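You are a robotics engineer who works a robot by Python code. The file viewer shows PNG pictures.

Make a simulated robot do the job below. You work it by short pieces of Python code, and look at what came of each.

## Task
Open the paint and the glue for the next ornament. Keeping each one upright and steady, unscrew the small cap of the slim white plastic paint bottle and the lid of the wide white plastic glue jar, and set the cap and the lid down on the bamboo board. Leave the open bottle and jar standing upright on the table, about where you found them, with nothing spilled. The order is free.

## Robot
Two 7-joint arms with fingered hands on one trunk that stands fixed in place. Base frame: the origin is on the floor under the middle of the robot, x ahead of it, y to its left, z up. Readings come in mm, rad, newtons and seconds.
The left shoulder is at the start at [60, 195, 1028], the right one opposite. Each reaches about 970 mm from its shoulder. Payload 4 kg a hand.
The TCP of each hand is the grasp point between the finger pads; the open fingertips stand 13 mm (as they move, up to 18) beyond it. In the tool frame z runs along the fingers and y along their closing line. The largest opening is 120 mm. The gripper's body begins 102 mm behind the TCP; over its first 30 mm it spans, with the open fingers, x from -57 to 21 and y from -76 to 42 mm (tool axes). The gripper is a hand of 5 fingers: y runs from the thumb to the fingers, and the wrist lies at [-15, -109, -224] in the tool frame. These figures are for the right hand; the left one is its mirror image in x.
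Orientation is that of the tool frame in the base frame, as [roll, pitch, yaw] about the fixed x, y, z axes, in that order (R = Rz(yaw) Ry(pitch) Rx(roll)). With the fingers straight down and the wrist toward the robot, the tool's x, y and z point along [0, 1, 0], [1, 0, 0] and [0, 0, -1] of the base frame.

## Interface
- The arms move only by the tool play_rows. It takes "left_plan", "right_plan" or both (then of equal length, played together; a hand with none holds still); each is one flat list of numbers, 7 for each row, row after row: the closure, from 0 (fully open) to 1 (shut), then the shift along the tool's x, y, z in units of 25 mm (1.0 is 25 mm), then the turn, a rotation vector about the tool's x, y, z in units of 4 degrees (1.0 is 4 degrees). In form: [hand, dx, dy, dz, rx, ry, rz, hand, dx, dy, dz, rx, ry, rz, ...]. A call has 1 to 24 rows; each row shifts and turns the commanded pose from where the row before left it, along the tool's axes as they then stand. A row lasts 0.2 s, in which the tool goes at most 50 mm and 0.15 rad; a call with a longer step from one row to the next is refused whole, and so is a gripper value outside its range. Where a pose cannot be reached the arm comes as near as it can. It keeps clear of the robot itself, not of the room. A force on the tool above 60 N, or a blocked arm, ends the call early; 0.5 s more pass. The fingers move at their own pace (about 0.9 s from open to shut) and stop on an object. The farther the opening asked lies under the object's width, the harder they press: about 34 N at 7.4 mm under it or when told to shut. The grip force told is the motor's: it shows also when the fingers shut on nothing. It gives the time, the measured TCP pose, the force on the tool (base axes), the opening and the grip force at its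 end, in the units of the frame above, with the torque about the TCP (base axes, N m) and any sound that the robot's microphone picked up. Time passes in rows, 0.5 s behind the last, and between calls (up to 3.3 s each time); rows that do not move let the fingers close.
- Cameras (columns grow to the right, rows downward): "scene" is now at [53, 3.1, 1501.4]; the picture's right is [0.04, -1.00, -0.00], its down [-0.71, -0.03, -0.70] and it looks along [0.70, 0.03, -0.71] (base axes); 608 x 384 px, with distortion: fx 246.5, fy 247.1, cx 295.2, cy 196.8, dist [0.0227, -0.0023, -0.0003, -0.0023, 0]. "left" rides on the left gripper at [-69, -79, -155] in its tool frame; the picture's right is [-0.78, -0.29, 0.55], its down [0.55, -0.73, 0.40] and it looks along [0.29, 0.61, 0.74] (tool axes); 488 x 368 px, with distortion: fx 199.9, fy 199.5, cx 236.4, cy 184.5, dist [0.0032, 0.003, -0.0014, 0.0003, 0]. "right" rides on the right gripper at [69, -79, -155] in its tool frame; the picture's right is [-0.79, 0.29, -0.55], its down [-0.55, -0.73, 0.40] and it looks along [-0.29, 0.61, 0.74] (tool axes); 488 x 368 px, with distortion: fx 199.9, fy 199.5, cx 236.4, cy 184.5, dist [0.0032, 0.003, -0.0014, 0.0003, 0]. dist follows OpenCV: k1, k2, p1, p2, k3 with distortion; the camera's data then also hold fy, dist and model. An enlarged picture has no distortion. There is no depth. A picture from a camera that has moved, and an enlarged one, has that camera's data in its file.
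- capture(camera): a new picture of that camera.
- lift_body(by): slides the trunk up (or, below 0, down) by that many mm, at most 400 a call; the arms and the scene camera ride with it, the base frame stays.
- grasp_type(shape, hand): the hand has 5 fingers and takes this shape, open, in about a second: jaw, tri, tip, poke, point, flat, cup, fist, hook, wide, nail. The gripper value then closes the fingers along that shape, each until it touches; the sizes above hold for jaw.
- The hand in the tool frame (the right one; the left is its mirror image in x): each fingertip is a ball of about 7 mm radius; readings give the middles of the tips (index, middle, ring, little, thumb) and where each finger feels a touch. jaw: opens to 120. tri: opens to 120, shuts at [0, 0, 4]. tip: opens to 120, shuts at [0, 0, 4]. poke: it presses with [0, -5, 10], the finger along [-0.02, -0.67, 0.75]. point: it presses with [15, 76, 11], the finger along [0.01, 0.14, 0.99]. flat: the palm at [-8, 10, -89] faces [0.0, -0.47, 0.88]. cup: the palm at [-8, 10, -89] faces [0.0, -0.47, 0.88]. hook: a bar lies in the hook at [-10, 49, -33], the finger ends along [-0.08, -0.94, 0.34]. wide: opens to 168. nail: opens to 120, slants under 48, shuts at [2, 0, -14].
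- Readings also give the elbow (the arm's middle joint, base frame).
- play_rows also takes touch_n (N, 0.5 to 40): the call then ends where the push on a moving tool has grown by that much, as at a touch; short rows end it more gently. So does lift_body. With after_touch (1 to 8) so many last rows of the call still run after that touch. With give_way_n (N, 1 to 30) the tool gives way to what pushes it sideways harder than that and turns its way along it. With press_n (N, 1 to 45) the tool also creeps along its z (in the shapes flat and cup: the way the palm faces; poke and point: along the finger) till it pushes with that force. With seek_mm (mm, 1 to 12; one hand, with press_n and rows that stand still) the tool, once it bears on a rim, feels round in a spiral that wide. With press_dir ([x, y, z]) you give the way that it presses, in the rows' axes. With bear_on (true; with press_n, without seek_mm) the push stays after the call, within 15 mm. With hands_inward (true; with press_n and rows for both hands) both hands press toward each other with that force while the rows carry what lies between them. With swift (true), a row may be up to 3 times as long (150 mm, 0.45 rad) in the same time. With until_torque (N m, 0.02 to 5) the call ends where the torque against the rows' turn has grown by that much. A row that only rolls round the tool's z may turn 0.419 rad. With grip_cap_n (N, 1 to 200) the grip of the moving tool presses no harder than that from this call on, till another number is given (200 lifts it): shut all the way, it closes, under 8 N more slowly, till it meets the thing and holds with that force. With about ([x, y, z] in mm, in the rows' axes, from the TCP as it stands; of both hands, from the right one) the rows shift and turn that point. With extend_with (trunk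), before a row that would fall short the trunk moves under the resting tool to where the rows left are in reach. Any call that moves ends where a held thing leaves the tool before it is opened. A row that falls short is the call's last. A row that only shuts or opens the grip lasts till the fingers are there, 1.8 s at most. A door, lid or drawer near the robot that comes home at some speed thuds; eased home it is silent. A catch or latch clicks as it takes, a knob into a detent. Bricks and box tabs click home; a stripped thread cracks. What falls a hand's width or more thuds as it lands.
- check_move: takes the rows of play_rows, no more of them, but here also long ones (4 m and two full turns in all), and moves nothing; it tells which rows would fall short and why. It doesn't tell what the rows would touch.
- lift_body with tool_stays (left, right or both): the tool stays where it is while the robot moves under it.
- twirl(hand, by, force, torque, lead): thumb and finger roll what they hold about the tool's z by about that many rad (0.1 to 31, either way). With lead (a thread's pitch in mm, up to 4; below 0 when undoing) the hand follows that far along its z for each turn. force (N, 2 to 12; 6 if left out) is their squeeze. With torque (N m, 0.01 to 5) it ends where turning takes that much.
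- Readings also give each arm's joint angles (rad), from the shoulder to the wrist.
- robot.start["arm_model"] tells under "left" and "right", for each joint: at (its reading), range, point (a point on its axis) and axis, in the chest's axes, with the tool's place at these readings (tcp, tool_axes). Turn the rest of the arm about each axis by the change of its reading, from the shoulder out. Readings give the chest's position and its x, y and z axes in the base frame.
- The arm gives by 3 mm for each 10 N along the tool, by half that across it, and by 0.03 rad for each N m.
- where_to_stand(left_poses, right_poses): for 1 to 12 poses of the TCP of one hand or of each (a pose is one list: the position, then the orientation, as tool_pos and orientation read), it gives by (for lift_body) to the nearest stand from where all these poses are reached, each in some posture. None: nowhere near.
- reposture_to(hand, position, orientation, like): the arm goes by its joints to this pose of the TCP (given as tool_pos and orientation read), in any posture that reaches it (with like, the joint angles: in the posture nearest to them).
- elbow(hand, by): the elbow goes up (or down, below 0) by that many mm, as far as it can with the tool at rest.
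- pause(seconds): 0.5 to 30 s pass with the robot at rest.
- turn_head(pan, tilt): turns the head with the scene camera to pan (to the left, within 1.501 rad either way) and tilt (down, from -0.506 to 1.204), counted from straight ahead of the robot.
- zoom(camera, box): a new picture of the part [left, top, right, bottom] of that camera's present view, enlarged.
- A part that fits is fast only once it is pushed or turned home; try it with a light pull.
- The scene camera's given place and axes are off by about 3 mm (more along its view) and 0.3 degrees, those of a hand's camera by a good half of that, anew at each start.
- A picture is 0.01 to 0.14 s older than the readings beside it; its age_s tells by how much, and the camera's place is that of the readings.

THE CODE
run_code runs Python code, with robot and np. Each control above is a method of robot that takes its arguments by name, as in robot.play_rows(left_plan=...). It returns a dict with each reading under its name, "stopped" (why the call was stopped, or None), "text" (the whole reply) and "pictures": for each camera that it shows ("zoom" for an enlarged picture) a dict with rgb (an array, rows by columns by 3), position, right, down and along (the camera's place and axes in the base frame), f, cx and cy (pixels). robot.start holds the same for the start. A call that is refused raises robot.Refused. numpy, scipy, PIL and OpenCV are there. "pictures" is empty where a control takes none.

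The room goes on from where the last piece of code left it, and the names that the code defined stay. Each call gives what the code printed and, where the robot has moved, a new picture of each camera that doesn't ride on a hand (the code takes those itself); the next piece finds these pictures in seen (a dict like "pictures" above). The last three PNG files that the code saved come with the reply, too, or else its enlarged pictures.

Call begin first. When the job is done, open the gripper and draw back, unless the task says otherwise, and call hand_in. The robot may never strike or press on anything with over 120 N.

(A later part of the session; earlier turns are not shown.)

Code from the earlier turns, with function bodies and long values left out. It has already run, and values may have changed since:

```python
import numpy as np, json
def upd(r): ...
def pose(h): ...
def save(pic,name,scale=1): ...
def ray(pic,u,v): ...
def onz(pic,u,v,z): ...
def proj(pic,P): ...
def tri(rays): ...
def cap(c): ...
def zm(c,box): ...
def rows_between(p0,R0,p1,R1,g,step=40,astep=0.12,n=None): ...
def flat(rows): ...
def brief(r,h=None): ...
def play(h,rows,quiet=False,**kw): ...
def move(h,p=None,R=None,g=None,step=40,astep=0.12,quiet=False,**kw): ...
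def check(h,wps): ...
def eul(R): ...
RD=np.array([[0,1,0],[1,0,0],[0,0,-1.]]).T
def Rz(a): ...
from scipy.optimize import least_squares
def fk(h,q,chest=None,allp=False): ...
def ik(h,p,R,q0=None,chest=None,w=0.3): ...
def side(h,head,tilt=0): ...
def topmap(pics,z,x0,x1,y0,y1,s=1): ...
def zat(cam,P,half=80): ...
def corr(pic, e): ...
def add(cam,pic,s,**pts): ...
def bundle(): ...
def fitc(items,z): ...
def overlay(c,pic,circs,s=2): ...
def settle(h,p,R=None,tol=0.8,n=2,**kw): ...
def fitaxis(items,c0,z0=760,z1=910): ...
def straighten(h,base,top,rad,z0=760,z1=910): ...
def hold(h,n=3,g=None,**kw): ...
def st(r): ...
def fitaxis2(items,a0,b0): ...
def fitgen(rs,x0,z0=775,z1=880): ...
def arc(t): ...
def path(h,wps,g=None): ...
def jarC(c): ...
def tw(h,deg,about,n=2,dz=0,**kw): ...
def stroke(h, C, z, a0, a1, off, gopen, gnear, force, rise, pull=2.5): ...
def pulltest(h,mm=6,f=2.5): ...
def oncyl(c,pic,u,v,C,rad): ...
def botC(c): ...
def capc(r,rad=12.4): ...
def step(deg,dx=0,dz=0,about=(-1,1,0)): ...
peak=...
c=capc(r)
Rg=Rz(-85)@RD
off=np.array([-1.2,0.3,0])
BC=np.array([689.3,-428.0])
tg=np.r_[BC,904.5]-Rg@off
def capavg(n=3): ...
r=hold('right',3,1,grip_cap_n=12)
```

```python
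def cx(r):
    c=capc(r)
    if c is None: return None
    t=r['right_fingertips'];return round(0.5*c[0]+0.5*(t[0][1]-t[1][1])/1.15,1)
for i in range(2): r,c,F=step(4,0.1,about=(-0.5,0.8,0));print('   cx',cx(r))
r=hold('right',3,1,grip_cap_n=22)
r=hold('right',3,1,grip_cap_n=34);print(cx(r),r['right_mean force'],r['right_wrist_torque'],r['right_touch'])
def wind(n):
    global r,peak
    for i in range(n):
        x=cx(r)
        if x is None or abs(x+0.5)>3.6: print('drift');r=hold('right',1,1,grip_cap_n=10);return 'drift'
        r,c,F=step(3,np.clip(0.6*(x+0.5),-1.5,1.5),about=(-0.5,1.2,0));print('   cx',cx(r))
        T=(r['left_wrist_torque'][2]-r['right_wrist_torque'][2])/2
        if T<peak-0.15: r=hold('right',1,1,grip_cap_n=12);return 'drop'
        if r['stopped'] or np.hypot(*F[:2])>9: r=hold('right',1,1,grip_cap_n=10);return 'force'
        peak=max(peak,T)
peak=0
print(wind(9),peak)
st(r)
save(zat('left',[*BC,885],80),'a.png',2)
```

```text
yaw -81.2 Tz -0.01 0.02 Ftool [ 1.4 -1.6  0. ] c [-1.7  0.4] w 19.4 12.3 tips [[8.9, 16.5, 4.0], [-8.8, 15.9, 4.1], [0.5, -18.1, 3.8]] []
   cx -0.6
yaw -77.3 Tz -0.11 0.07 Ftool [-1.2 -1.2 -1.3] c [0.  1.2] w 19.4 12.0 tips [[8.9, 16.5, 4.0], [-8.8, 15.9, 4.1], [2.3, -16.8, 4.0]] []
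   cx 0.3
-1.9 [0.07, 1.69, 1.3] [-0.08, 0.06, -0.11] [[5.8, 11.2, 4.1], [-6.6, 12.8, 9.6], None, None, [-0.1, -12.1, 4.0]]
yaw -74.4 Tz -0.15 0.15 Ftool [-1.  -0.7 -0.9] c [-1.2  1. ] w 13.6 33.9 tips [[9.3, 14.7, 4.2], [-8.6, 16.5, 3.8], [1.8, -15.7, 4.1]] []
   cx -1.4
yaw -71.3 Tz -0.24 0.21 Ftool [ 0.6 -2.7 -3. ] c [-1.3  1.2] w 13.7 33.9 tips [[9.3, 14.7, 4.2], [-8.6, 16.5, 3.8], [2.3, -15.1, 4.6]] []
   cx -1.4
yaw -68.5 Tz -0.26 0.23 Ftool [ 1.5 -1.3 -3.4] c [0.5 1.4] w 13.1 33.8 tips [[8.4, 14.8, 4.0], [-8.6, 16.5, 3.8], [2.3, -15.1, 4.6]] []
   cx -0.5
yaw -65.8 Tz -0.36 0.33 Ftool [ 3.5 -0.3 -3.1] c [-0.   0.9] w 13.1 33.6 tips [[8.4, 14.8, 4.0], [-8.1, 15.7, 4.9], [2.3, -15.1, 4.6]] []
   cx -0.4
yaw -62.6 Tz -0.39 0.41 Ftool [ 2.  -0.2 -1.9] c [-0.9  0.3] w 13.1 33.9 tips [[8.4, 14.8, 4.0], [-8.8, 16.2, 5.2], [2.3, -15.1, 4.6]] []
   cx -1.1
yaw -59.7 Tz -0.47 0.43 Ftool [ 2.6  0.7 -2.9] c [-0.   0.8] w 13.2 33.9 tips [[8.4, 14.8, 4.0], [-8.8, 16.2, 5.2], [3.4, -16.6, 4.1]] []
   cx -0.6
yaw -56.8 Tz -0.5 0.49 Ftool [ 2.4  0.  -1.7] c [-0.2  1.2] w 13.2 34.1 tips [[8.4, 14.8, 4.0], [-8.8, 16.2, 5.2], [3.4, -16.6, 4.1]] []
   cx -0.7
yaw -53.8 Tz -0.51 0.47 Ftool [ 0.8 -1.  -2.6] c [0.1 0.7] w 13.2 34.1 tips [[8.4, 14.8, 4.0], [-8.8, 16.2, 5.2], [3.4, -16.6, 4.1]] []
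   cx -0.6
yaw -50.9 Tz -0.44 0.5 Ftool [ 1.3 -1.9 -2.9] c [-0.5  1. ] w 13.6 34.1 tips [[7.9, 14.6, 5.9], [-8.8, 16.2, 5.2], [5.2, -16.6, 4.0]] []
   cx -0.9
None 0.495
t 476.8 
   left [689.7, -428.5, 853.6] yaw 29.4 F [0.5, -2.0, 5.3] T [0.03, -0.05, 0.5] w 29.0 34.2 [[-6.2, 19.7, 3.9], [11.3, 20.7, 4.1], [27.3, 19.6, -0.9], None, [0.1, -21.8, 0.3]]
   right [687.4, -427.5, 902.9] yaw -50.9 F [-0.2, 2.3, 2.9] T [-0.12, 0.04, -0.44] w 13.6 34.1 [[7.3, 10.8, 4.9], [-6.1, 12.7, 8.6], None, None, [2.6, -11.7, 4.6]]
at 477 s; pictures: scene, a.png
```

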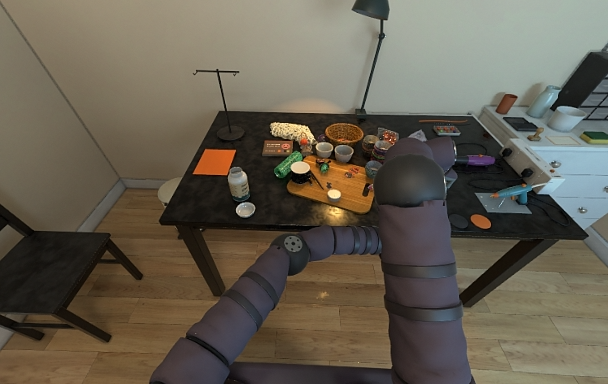

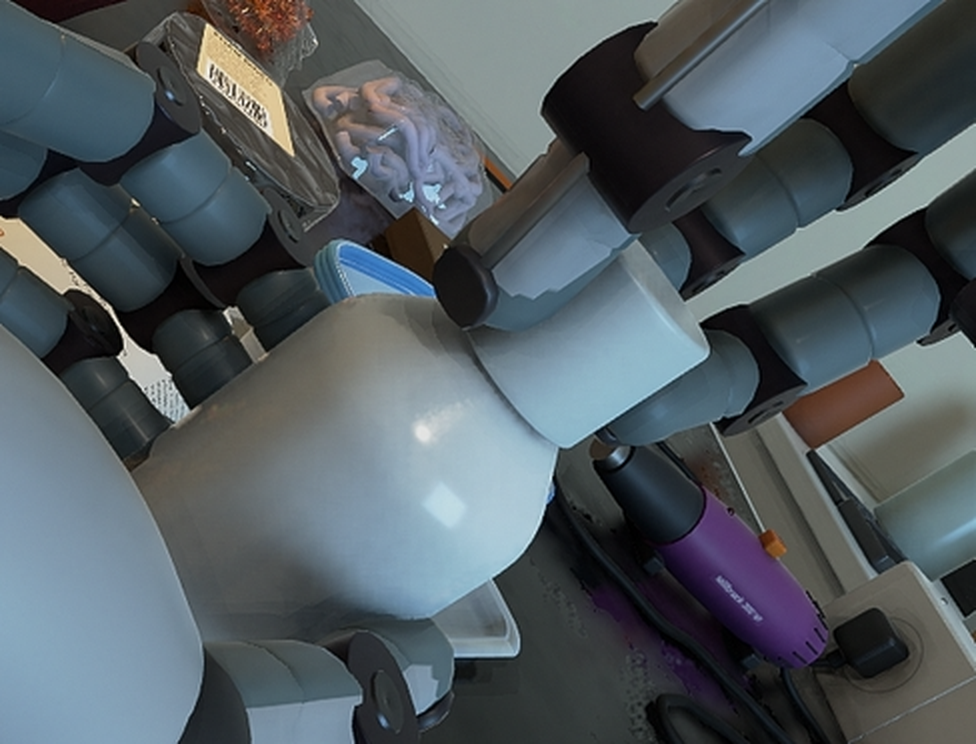

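```python
print(wind(6),peak)
st(r)
save(zat('left',[*BC,885],80),'a.png',2)
```

```text
yaw -48.0 Tz -0.51 0.53 Ftool [ 0.9 -1.9 -0.9] c [0.7 0.8] w 13.5 34.4 tips [[7.9, 14.6, 5.9], [-9.7, 14.9, 4.4], [5.2, -16.6, 4.0]] []
   cx 0.2
yaw -44.9 Tz -0.38 0.44 Ftool [ 2.3  0.4 -1. ] c [0.6 0.8] w 13.4 34.1 tips [[7.9, 14.6, 5.9], [-9.5, 15.9, 5.0], [5.2, -16.6, 4.0]] []
   cx -0.3
yaw -40.8 Tz -0.07 0.11 Ftool [ 5.4 -1.4 -2.1] c [-7.  2.] w 11.4 34.5 tips [[7.8, 7.6, 3.0], [-7.9, 19.3, 4.8], [-16.1, -13.5, 1.1]] []
   cx -8.6
drop 0.52
t 480.1 
   left [689.1, -430.6, 852.8] yaw 28.4 F [-0.72, -5.39, 6.11] T [0.03, -0.09, -0.01] w 28.1 34.2 [[-6.5, 19.9, 4.1], [9.7, 19.7, 3.9], [27.2, 20.7, -1.6], [43.4, 16.0, -12.0], [0.7, -21.1, 0.3]]
   right [688.1, -425.0, 903.8] yaw -40.8 F [2.38, 5.03, 2.76] T [0.03, 0.0, 0.02] w 15.5 13.0 [[5.7, 11.2, 4.6], [-6.8, 15.1, 5.7], None, None, [-3.2, -11.6, 4.2]]
at 480 s; pictures: scene, a.png
```

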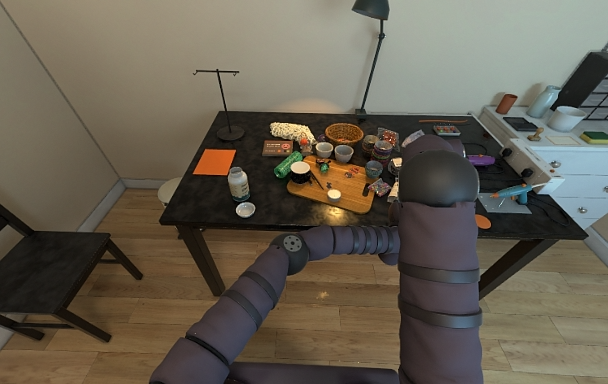

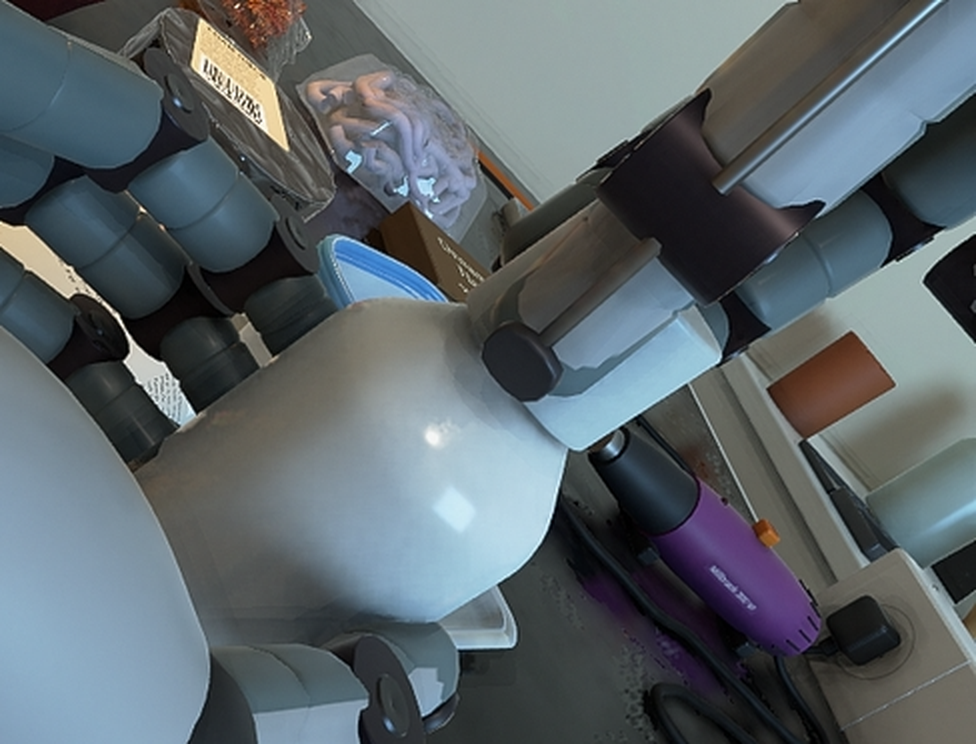

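```python
r=hold('right',1,1,grip_cap_n=4)
r=hold('right',1,0.6)
r=hold('left',3,1,grip_cap_n=18);st(r)
r=move('right',[689,-428,960],Rz(-65)@RD,step=15,quiet=True)
VB2=zat('right',[689,-428.5,860],70);overlay('right',VB2,botC([689,-428.5])).save('b.png')
r=move('right',[689,-428,965],Rz(25)@RD,step=25,quiet=True)
VB3=zat('right',[689,-428.5,850],70);overlay('right',VB3,botC([689,-428.5])).save('a.png')
```

```text
t 484.2 
   left [690.1, -429.1, 852.2] yaw 28.6 F [-0.51, -0.38, 5.5] T [-0.01, -0.11, 0.01] w 31.5 18.9 [[-4.9, 20.8, 4.0], [11.0, 20.2, 4.0], [27.5, 21.1, -1.6], None, [-1.0, -21.0, 1.0]]
   right [688.3, -426.4, 903.4] yaw -41.0 F [0.01, -0.14, -0.17] T [-0.01, 0.02, 0.0] w 49.4 0.0
at 489 s; pictures: scene, b.png, a.png
```

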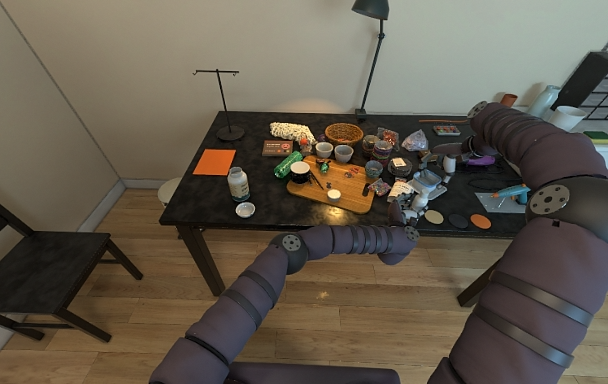

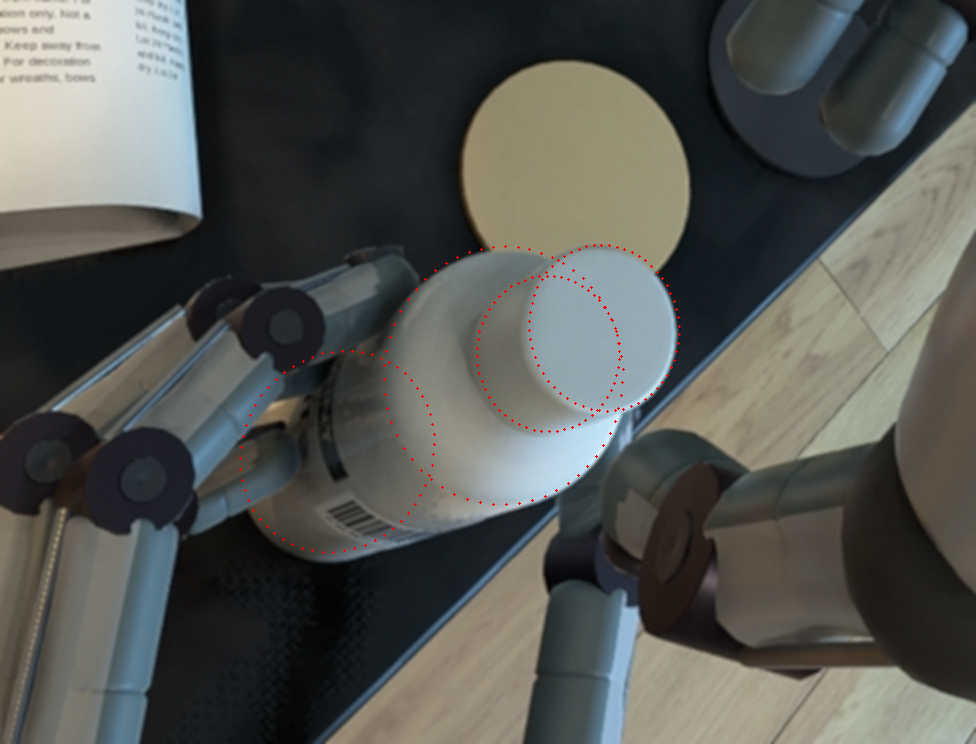

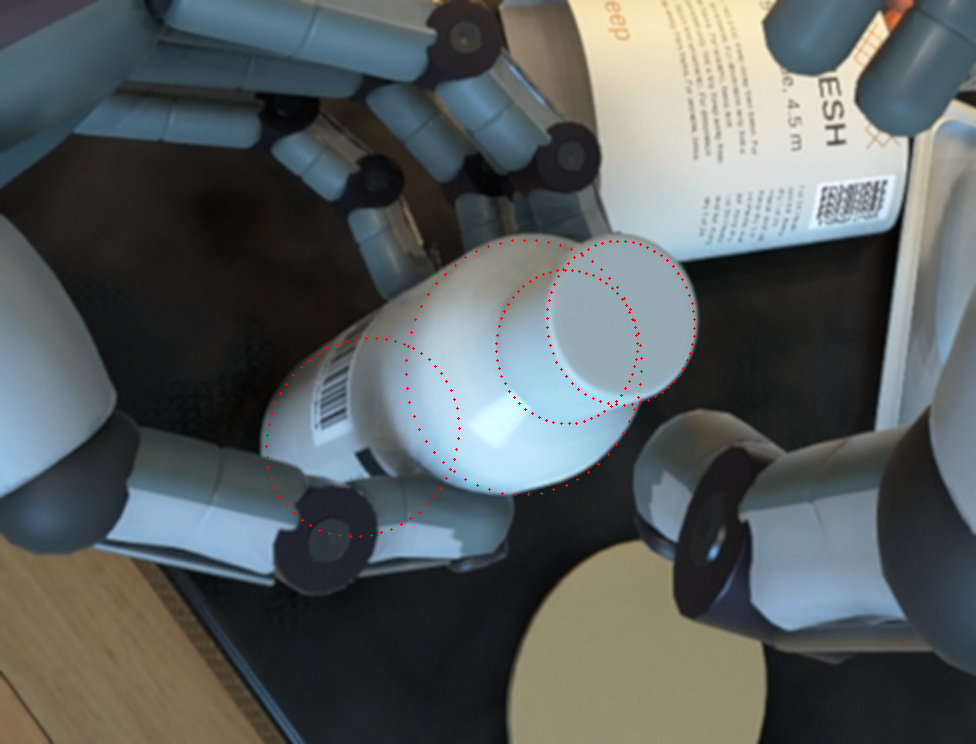

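```python
BC=np.array([689.3,-427.7])
r=move('right',[*BC,935],Rz(-60)@RD,step=20,quiet=True)
r=move('right',[*BC,904.5],Rz(-75)@RD,step=8,touch_n=3,quiet=True)
r=stroke('right',BC,904.5,-80,35,[-0.3,0.6,0],0.64,[0.76,0.82],8,1.0,pull=0)
print(cx(r),capc(r))
save(zat('left',[*BC,885],80),'a.png',2)
```

```text
gripped
t 500.2 
   left [690.3, -429.8, 852.1] yaw 28.5 F [0.99, -2.12, 5.01] T [-0.01, -0.08, 0.0] w 32.8 18.1 [[-6.3, 19.1, 3.7], [10.8, 19.2, 4.3], [27.4, 19.5, -0.7], None, [0.6, -22.8, 1.7]]
   right [689.3, -427.4, 904.2] yaw -80.0 F [-0.35, 1.76, -0.54] T [-0.04, -0.01, 0.05] w 22.0 7.8 [[5.9, 12.2, 5.0], [-7.1, 12.4, 4.0], None, None, [1.0, -12.1, 3.1]]
turned None [0.0, -0.02, -0.02]
t 506.4 
   left [690.2, -429.5, 851.8] yaw 28.6 F [0.96, -1.43, 4.76] T [-0.01, -0.02, 0.05] w 32.7 17.7 [[-5.1, 19.4, 4.0], [9.7, 19.1, 3.9], [26.9, 19.8, -1.1], None, [-0.1, -21.9, 1.7]]
   right [686.7, -427.4, 904.8] yaw 34.6 F [-1.14, 1.28, 2.81] T [0.01, -0.01, -0.02] w 19.9 8.1 [[6.2, 11.5, 3.8], [-5.7, 11.5, 5.0], None, None, [-1.2, -12.4, 4.3]]
-0.2 [0.2 0.4]
at 506 s; pictures: scene, a.png
```

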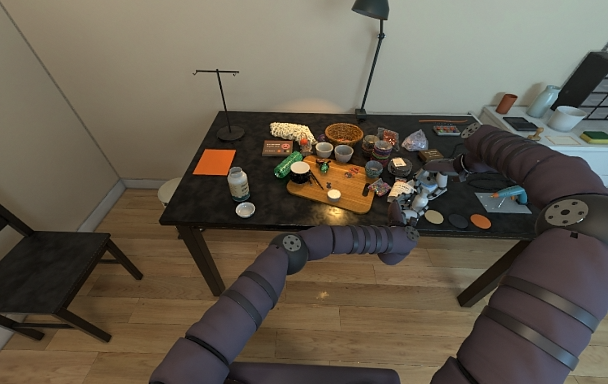

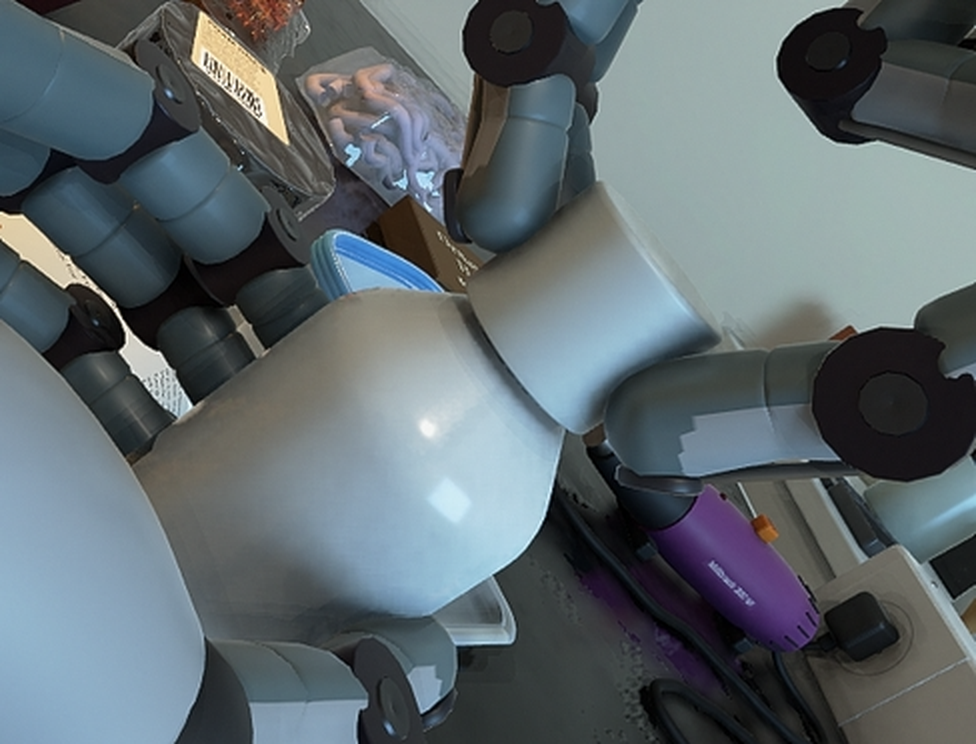

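```python
BC=np.array([689.0,-427.9])
r=stroke('right',BC,906.5,-80,35,[-0.3,0.6,0],0.64,[0.76,0.82],8,2.0,pull=0)
print(cx(r),capc(r))
save(zat('left',[*BC,885],80),'a.png',2)
r=pulltest('right',mm=5,f=2.5)
save(zat('left',[*BC,885],80),'b.png',2)
```

```text
gripped
t 516.0 
   left [690.0, -429.7, 851.8] yaw 28.6 F [0.21, -1.63, 4.58] T [0.04, -0.15, 0.01] w 32.7 17.7 [[-5.9, 19.8, 3.6], [11.2, 20.1, 4.4], [27.3, 20.7, -1.4], None, [-1.8, -21.5, 2.2]]
   right [688.7, -427.0, 906.6] yaw -80.3 F [-0.03, 1.45, 0.21] T [0.02, 0.0, 0.0] w 22.0 7.5 [[5.7, 12.7, 4.3], [-6.6, 13.7, 4.3], None, None, [-0.6, -11.7, 3.5]]
turned None [0.05, 0.07, -0.01]
t 521.9 
   left [690.1, -430.5, 852.7] yaw 28.7 F [1.94, -2.27, 5.18] T [0.02, -0.03, 0.03] w 32.6 18.3 [[-6.1, 20.4, 3.7], [10.5, 20.0, 4.5], [28.4, 20.2, -1.2], [41.9, 15.5, -12.2], [0.3, -21.7, 2.4]]
   right [689.5, -428.2, 909.1] yaw 34.8 F [-1.51, 1.33, -2.41] T [0.01, 0.04, -0.05] w 22.6 8.4 [[4.8, 12.7, 4.3], [-6.9, 13.2, 4.4], None, None, [-0.3, -11.7, 3.1]]
-1.1 [-1.3  1.5]
right pos [688.0, -428.7, 910.0] ori [-3.133, 0.003, 2.178] F [-0.7, 0.6, -2.1] T [0.0, 0.01, 0.0] w 22.6 gf 8.0
  t 523.1 stopped stopped in row 4 (right hand): the force on the tool changed by as much as was asked; the commanded pose now lies on the row's line, as far along as the tool got ['left_touch: [[-5.9, 19.6, 4.4], [10.0, 20.4, 3.8], [28.1, 19.7, -0.8], [42.3, 16.6, -12.2], [0.2, -21.2, 1.5]]', 'right_touch: [[4.5, 11.7, 3.8], [-6.9, 12.6, 4.3], -, -, [-1.3, -12.1, 2.8]]', "right joints allow a turn about the tool's z of: [2.793, -0.698]", "stopped in row 4 (right hand): the force on the tool changed by as much as was asked; the commanded pose now lies on the row's line, as far along as the tool got"]
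pull: stopped stopped in row 4 (right hand): the force on the tool changed by as much as was asked; the commanded pose now lies on the row's line, as far along as the tool got dz 0.9
t 524.0 
   left [690.3, -429.0, 853.1] yaw 28.6 F [0.51, 0.14, 1.05] T [-0.01, -0.03, -0.03] w 32.6 18.3 [[-6.0, 19.4, 4.0], [9.9, 20.3, 3.9], [27.0, 19.9, -1.2], [41.9, 16.9, -12.1], [0.2, -20.3, 2.2]]
   right [687.9, -428.9, 910.0] yaw 34.8 F [-0.67, -0.01, -2.25] T [-0.01, -0.01, -0.01] w 22.6 7.5 [[4.6, 13.2, 4.4], [-7.2, 12.2, 3.8], None, None, [-0.7, -11.8, 2.1]]
at 524 s; pictures: scene, a.png, b.png
```

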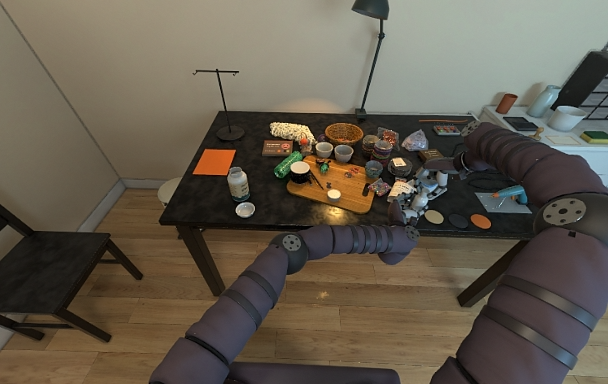

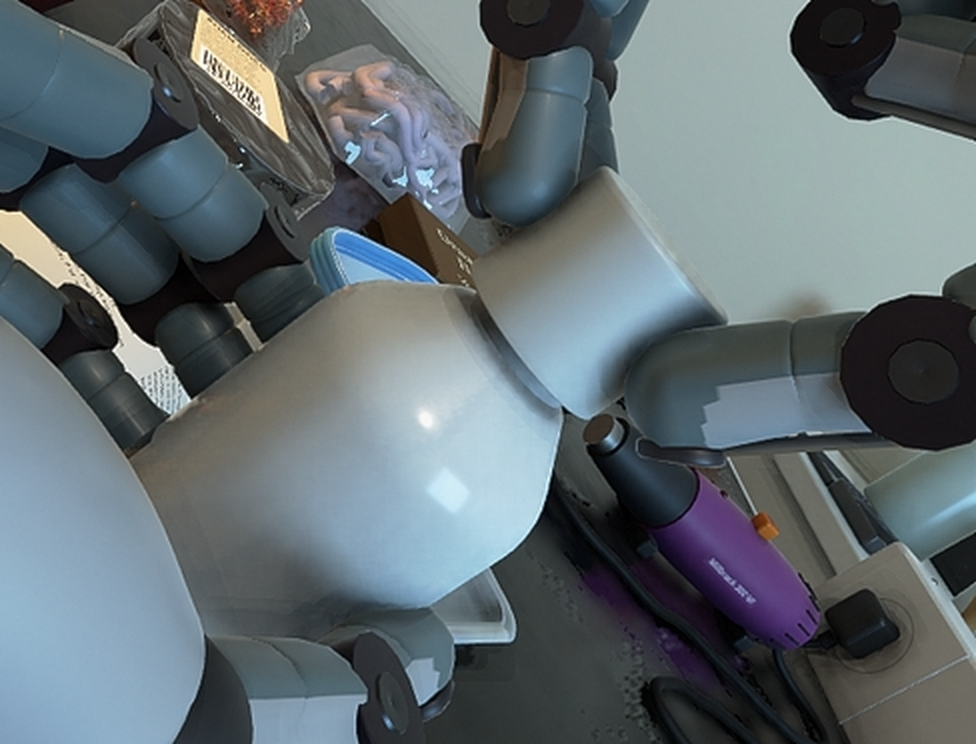

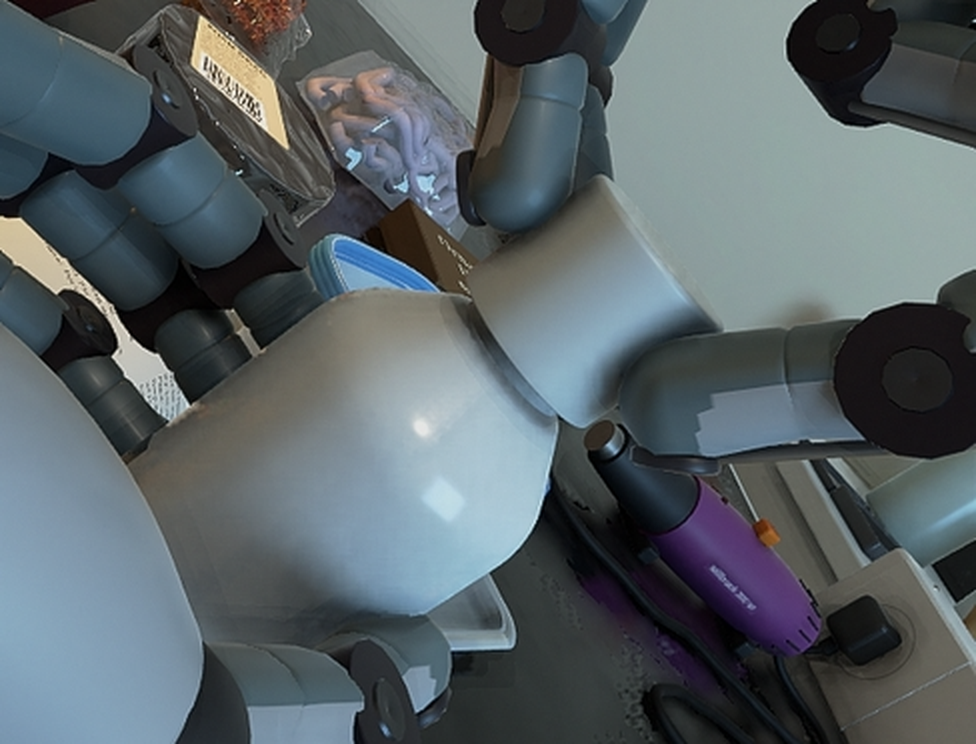

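```python
BC=np.array([688.7,-428.3])
r=stroke('right',BC,907.3,-80,35,[-0.3,0.6,0],0.64,[0.76,0.82],8,1.5,pull=0)
print(cx(r),capc(r))
save(zat('left',[*BC,885],80),'a.png',2)
r=pulltest('right',mm=5,f=2.5)
save(zat('left',[*BC,885],80),'b.png',2)
```

```text
gripped
t 533.4 
   left [689.6, -429.8, 852.0] yaw 28.6 F [0.35, -2.12, 0.85] T [0.05, -0.07, -0.01] w 32.8 17.9 [[-5.2, 20.0, 4.2], [10.4, 19.8, 4.1], [26.8, 20.0, -1.8], [42.4, 16.3, -11.7], [-1.4, -21.1, 1.0]]
   right [687.5, -428.4, 906.4] yaw -79.7 F [0.0, 1.92, -0.03] T [-0.01, 0.02, -0.01] w 23.0 7.9 [[7.2, 13.0, 4.5], [-6.5, 11.8, 2.5], None, None, [-0.3, -10.8, 3.1]]
turned None [0.03, -0.02, 0.02]
t 539.3 
   left [689.1, -429.2, 853.1] yaw 28.6 F [-0.79, -0.42, 1.22] T [0.02, -0.01, 0.0] w 32.8 18.3 [[-5.6, 20.0, 4.5], [10.9, 20.0, 4.1], [27.5, 20.0, -1.1], [42.5, 16.2, -12.4], [-0.1, -20.8, 2.0]]
   right [687.5, -428.8, 908.2] yaw 34.8 F [0.23, 0.26, 0.06] T [0.01, -0.02, 0.01] w 22.9 8.2 [[7.2, 13.7, 4.6], [-7.2, 13.0, 4.6], None, None, [0.2, -11.2, 3.2]]
0.9 [0.4 2.4]
pull: stopped None dz 4.6
t 541.6 
   left [689.2, -429.0, 853.1] yaw 28.6 F [-0.53, -0.04, 0.68] T [0.0, -0.06, 0.01] w 32.8 17.9 [[-5.9, 19.8, 3.8], [10.5, 20.3, 4.2], [26.7, 19.7, -0.6], [41.9, 16.4, -12.4], [0.3, -20.7, 2.2]]
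   right [686.7, -428.6, 912.8] yaw 35.3 F [0.36, -0.02, -0.24] T [0.01, -0.02, -0.01] w 21.3 8.3 [[7.2, 14.3, 3.4], [-6.4, 12.6, 3.6], None, None, [0.2, -11.1, 4.5]]
at 542 s; pictures: scene, a.png, b.png
```

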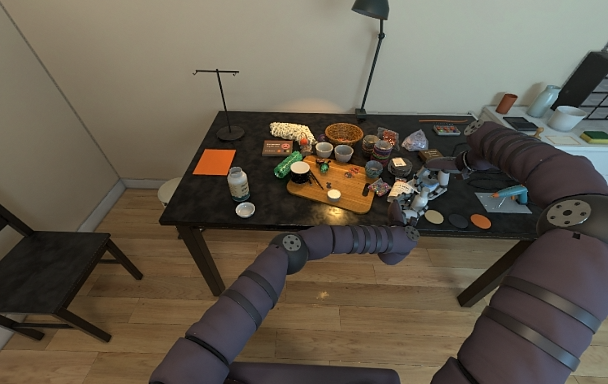

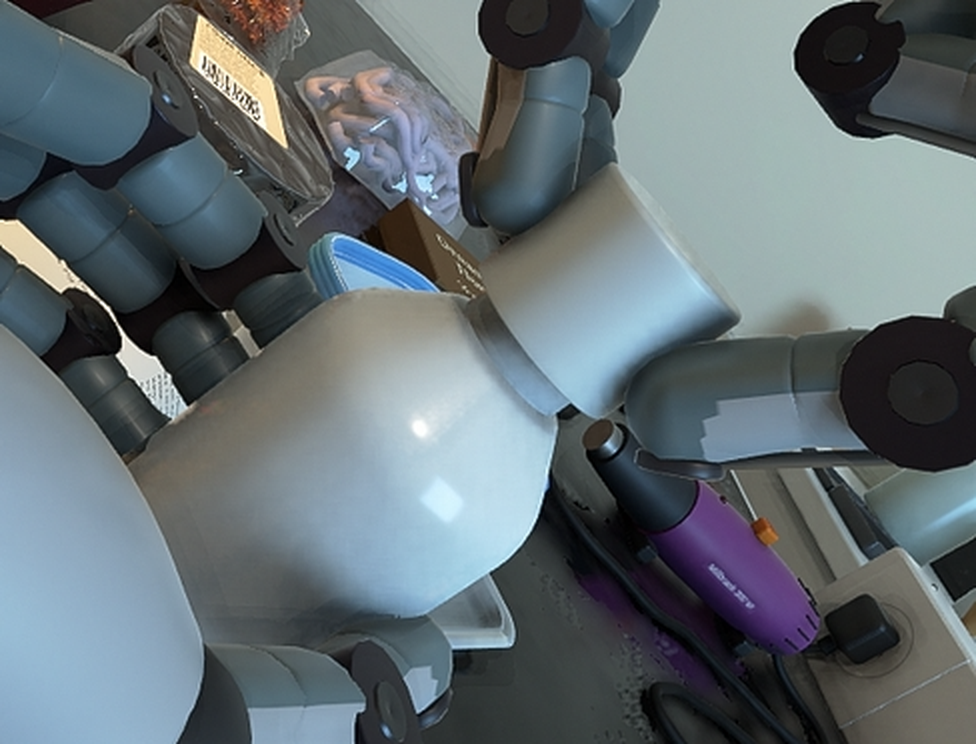

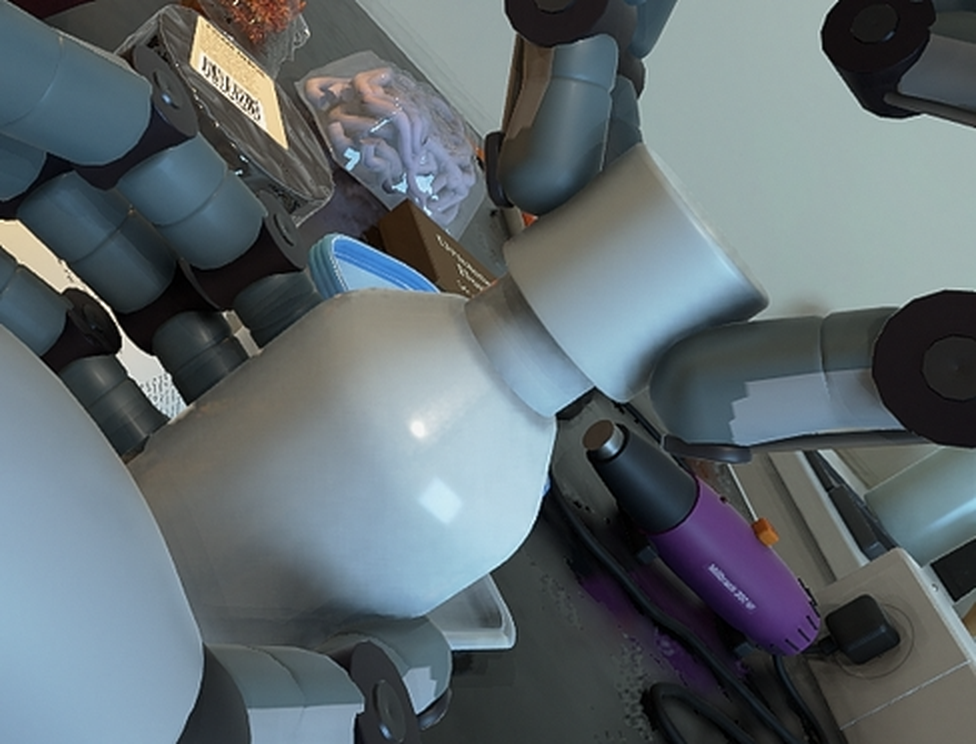

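```python
r=hold('left',3,1,grip_cap_n=8)
r=hold('right',1,1,grip_cap_n=6)
p,R=pose('right')
r=move('right',p+[0,0,20],step=2,touch_n=4,quiet=True);r=hold('right',3);st(r)
p,R=pose('right')
if abs(r['right_mean force'][2])<1.2 and p[2]>928:
    r=move('right',p+[0,0,30],step=8)
save(zat('left',[*BC,910],110),'a.png',2);save(zat('right',[*BC,900],90),'b.png',2)
```

```text
t 546.9 
   left [689.2, -429.1, 852.9] yaw 28.6 F [-0.21, 0.09, 0.43] T [0.02, 0.02, -0.01] w 34.1 7.8 [[-6.2, 20.7, 3.3], [11.3, 19.0, 3.3], [26.7, 20.6, -1.2], None, [0.1, -20.9, 2.1]]
   right [687.6, -428.8, 933.0] yaw 35.3 F [-0.15, -0.25, 0.05] T [-0.01, 0.0, -0.03] w 21.2 6.1 [[5.5, 14.4, 3.3], [-5.2, 13.0, 3.9], None, None, [0.1, -11.1, 4.4]]
right pos [687.3, -429.7, 964.2] ori [3.141, -0.003, 2.187] F [-0.3, -0.8, -0.1] T [0.0, 0.02, -0.02] w 22.0 gf 5.7
  t 548.3 stopped None ['left_touch: [[-5.7, 20.3, 4.1], [11.0, 19.2, 3.4], [27.0, 19.3, -0.4], -, [0.2, -20.6, 1.8]]', 'right_touch: [[6.4, 13.5, 4.2], [-5.7, 11.8, 2.4], -, -, [0.4, -11.3, 4.0]]', "right joints allow a turn about the tool's z of: [2.793, -0.524]"]
at 548 s; pictures: scene, a.png, b.png
```

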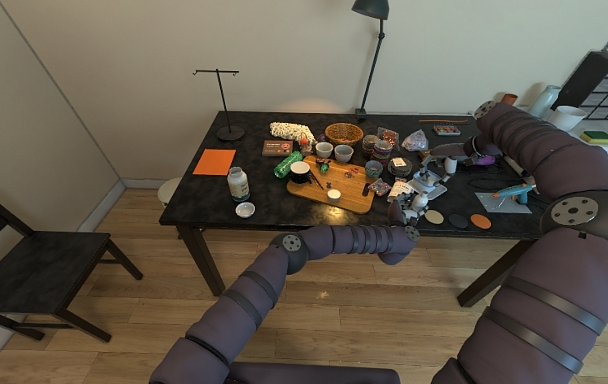

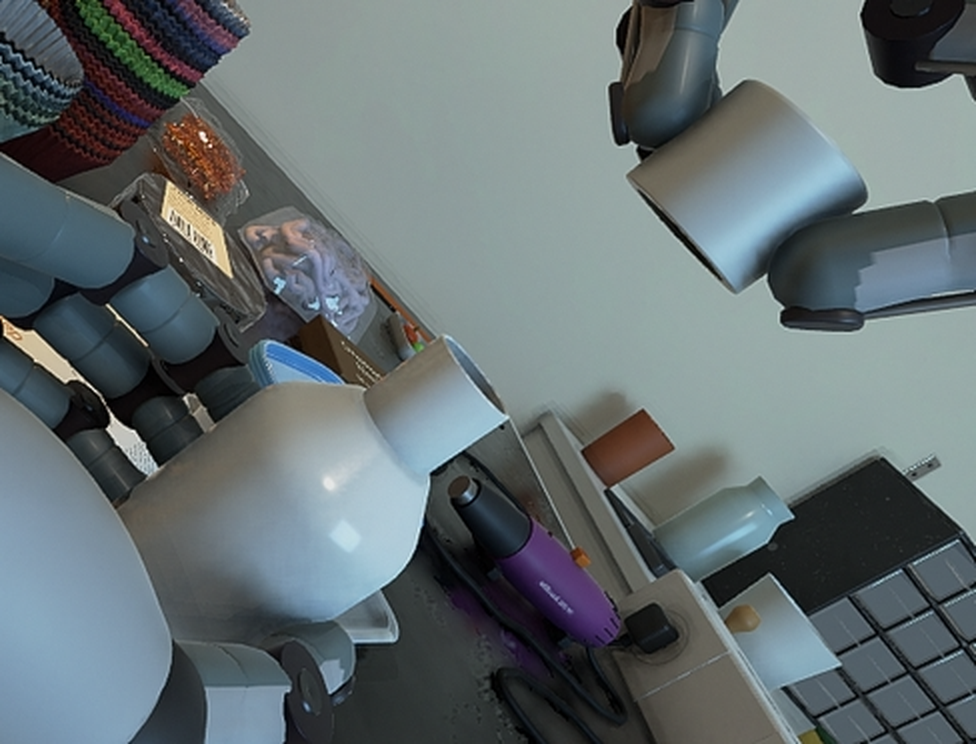

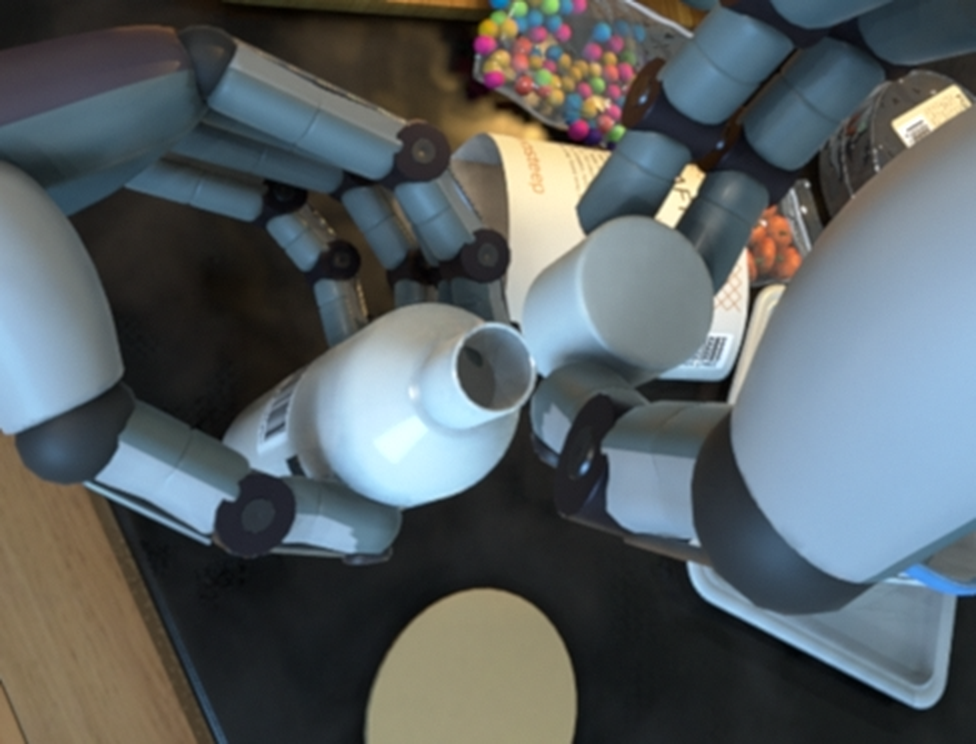

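```python
r=hold('left',2,1,grip_cap_n=3)
for g in [0.66,0.62,0.55,0.35]:
    r=hold('left',2,g);print(g,r['left_grip_width'],r.get('left_touch'),r['left_fingertips'][3])
def obC(c): return [(*c,906,9.5),(*c,885,10),(*c,868,22.3),(*c,762,22.3)]
overlay('right',zat('right',[*BC,850],80),obC([688.5,-428.5])).save('a.png')
p,R=pose('left')
r=move('left',p-50*R[:,2]+[0,0,3],step=6,touch_n=2)
p,R=pose('left')
r=move('left',p-50*R[:,2]+[0,0,50],step=15)
overlay('scene',zm('scene',[380,168,461,232]),obC([688.5,-428.5])).save('b.png')
```

```text
0.66 39.3 None [41.9, 30.0, -14.9]
0.62 44.5 None [42.4, 33.2, -15.5]
0.55 54.4 None [41.9, 36.9, -15.4]
0.35 78.1 None [43.3, 49.5, -15.4]
left pos [666.2, -384.7, 858.6] ori [2.774, 1.493, 1.702] F [0.9, 0.1, -0.5] T [0.02, 0.0, 0.0] w 78.1 gf 0.0
  t 555.6 stopped None ['right_touch: [[5.6, 14.5, 4.7], [-5.9, 12.7, 3.6], -, -, [-0.1, -10.4, 3.2]]', "left joints allow a turn about the tool's z of: [5.236, -3.316]"]
left pos [643.8, -340.9, 911.9] ori [2.774, 1.493, 1.702] F [0.3, -0.9, 0.4] T [0.02, 0.01, 0.01] w 78.1 gf 0.1
  t 557.1 stopped None ['right_touch: [[6.2, 13.3, 3.9], [-6.1, 12.9, 4.5], -, -, [0.1, -10.6, 2.8]]', "left joints allow a turn about the tool's z of: [5.236, -3.491]"]
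at 557 s; pictures: scene, a.png, b.png
```

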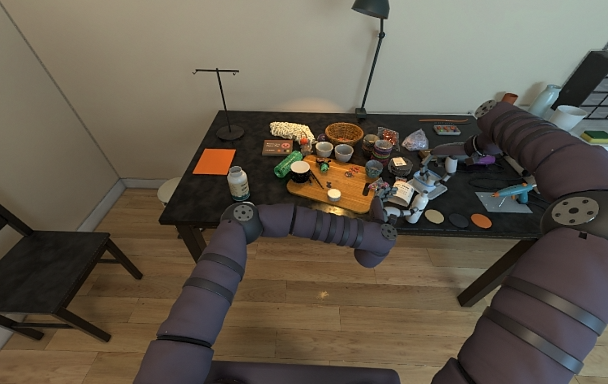

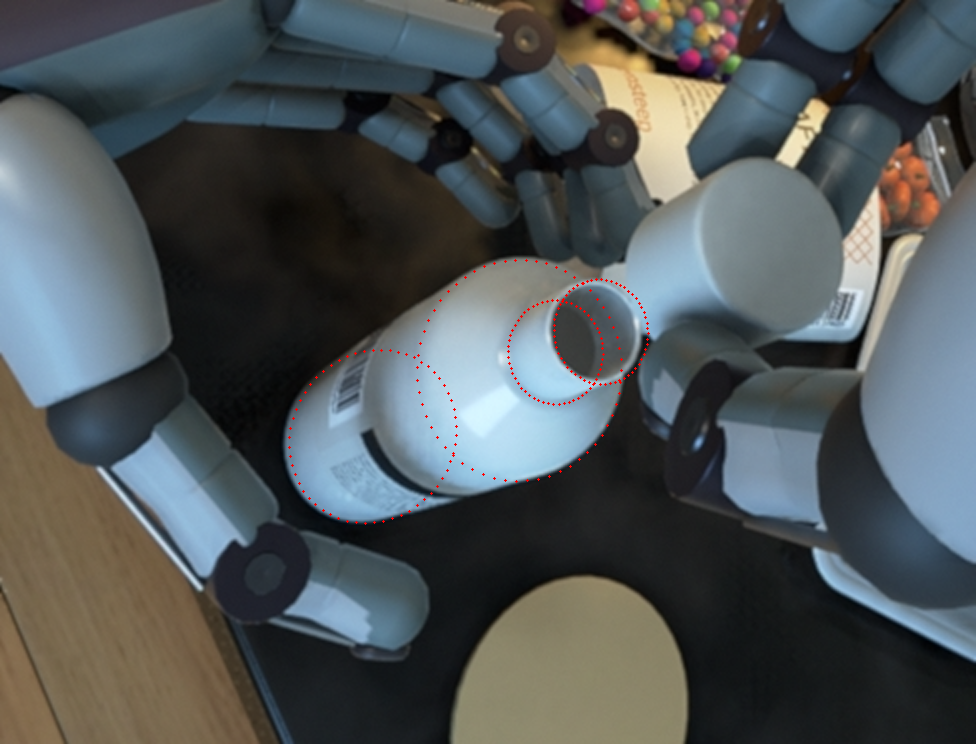

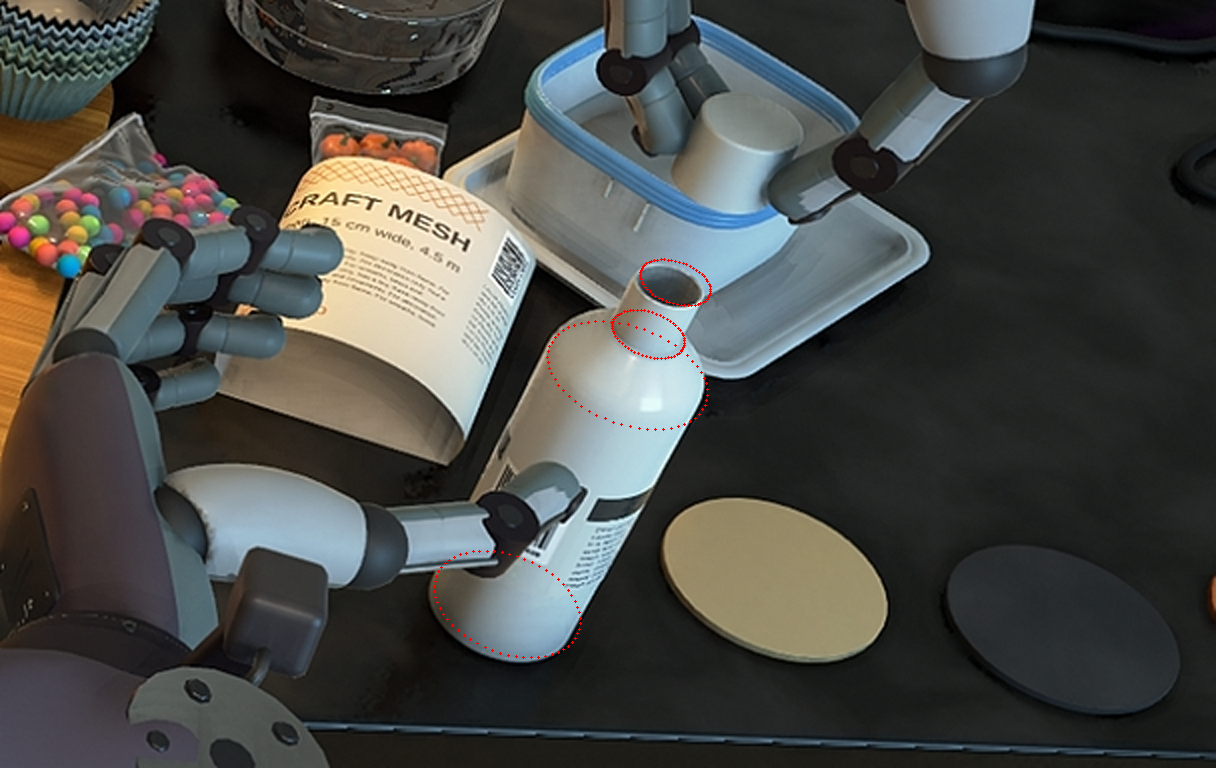

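```python
r=move('left',[590,-200,1010],step=25,quiet=True)
r=move('left',[530,150,1070],RD,step=35)
CP=np.array([778.,-212.])
r=move('right',[720,-340,990],Rz(15)@RD,step=20,quiet=True)
r=move('right',[*CP,900],Rz(0)@RD,step=20,quiet=True)
r=move('right',[*CP,812],Rz(0)@RD,step=15)
save(zat('right',[*CP,790],110),'a.png',2);save(zat('left',[*CP,800],50),'b.png',2)
```

```text
left pos [527.8, 149.3, 1071.7] ori [-3.138, 0.004, 1.575] F [0.3, 0.1, -0.1] T [-0.02, 0.01, 0.01] w 78.2 gf 0.1
  t 564.0 stopped None ['right_touch: [[6.1, 13.9, 3.1], [-6.2, 12.5, 3.6], -, -, [0.1, -11.1, 3.3]]', "left joints allow a turn about the tool's z of: [0.524, -2.443]"]
right pos [780.0, -212.1, 810.3] ori [-3.142, 0.001, 1.572] F [0.3, 0.1, 0.4] T [0.01, 0.0, 0.02] w 18.2 gf 5.6
  t 570.3 stopped None ['right_touch: [[7.1, 13.0, 4.6], [-6.4, 12.5, 4.8], -, -, [0.4, -10.5, 3.6]]', "right joints allow a turn about the tool's z of: [1.571, -1.222]"]
at 570 s; pictures: scene, a.png, b.png
```

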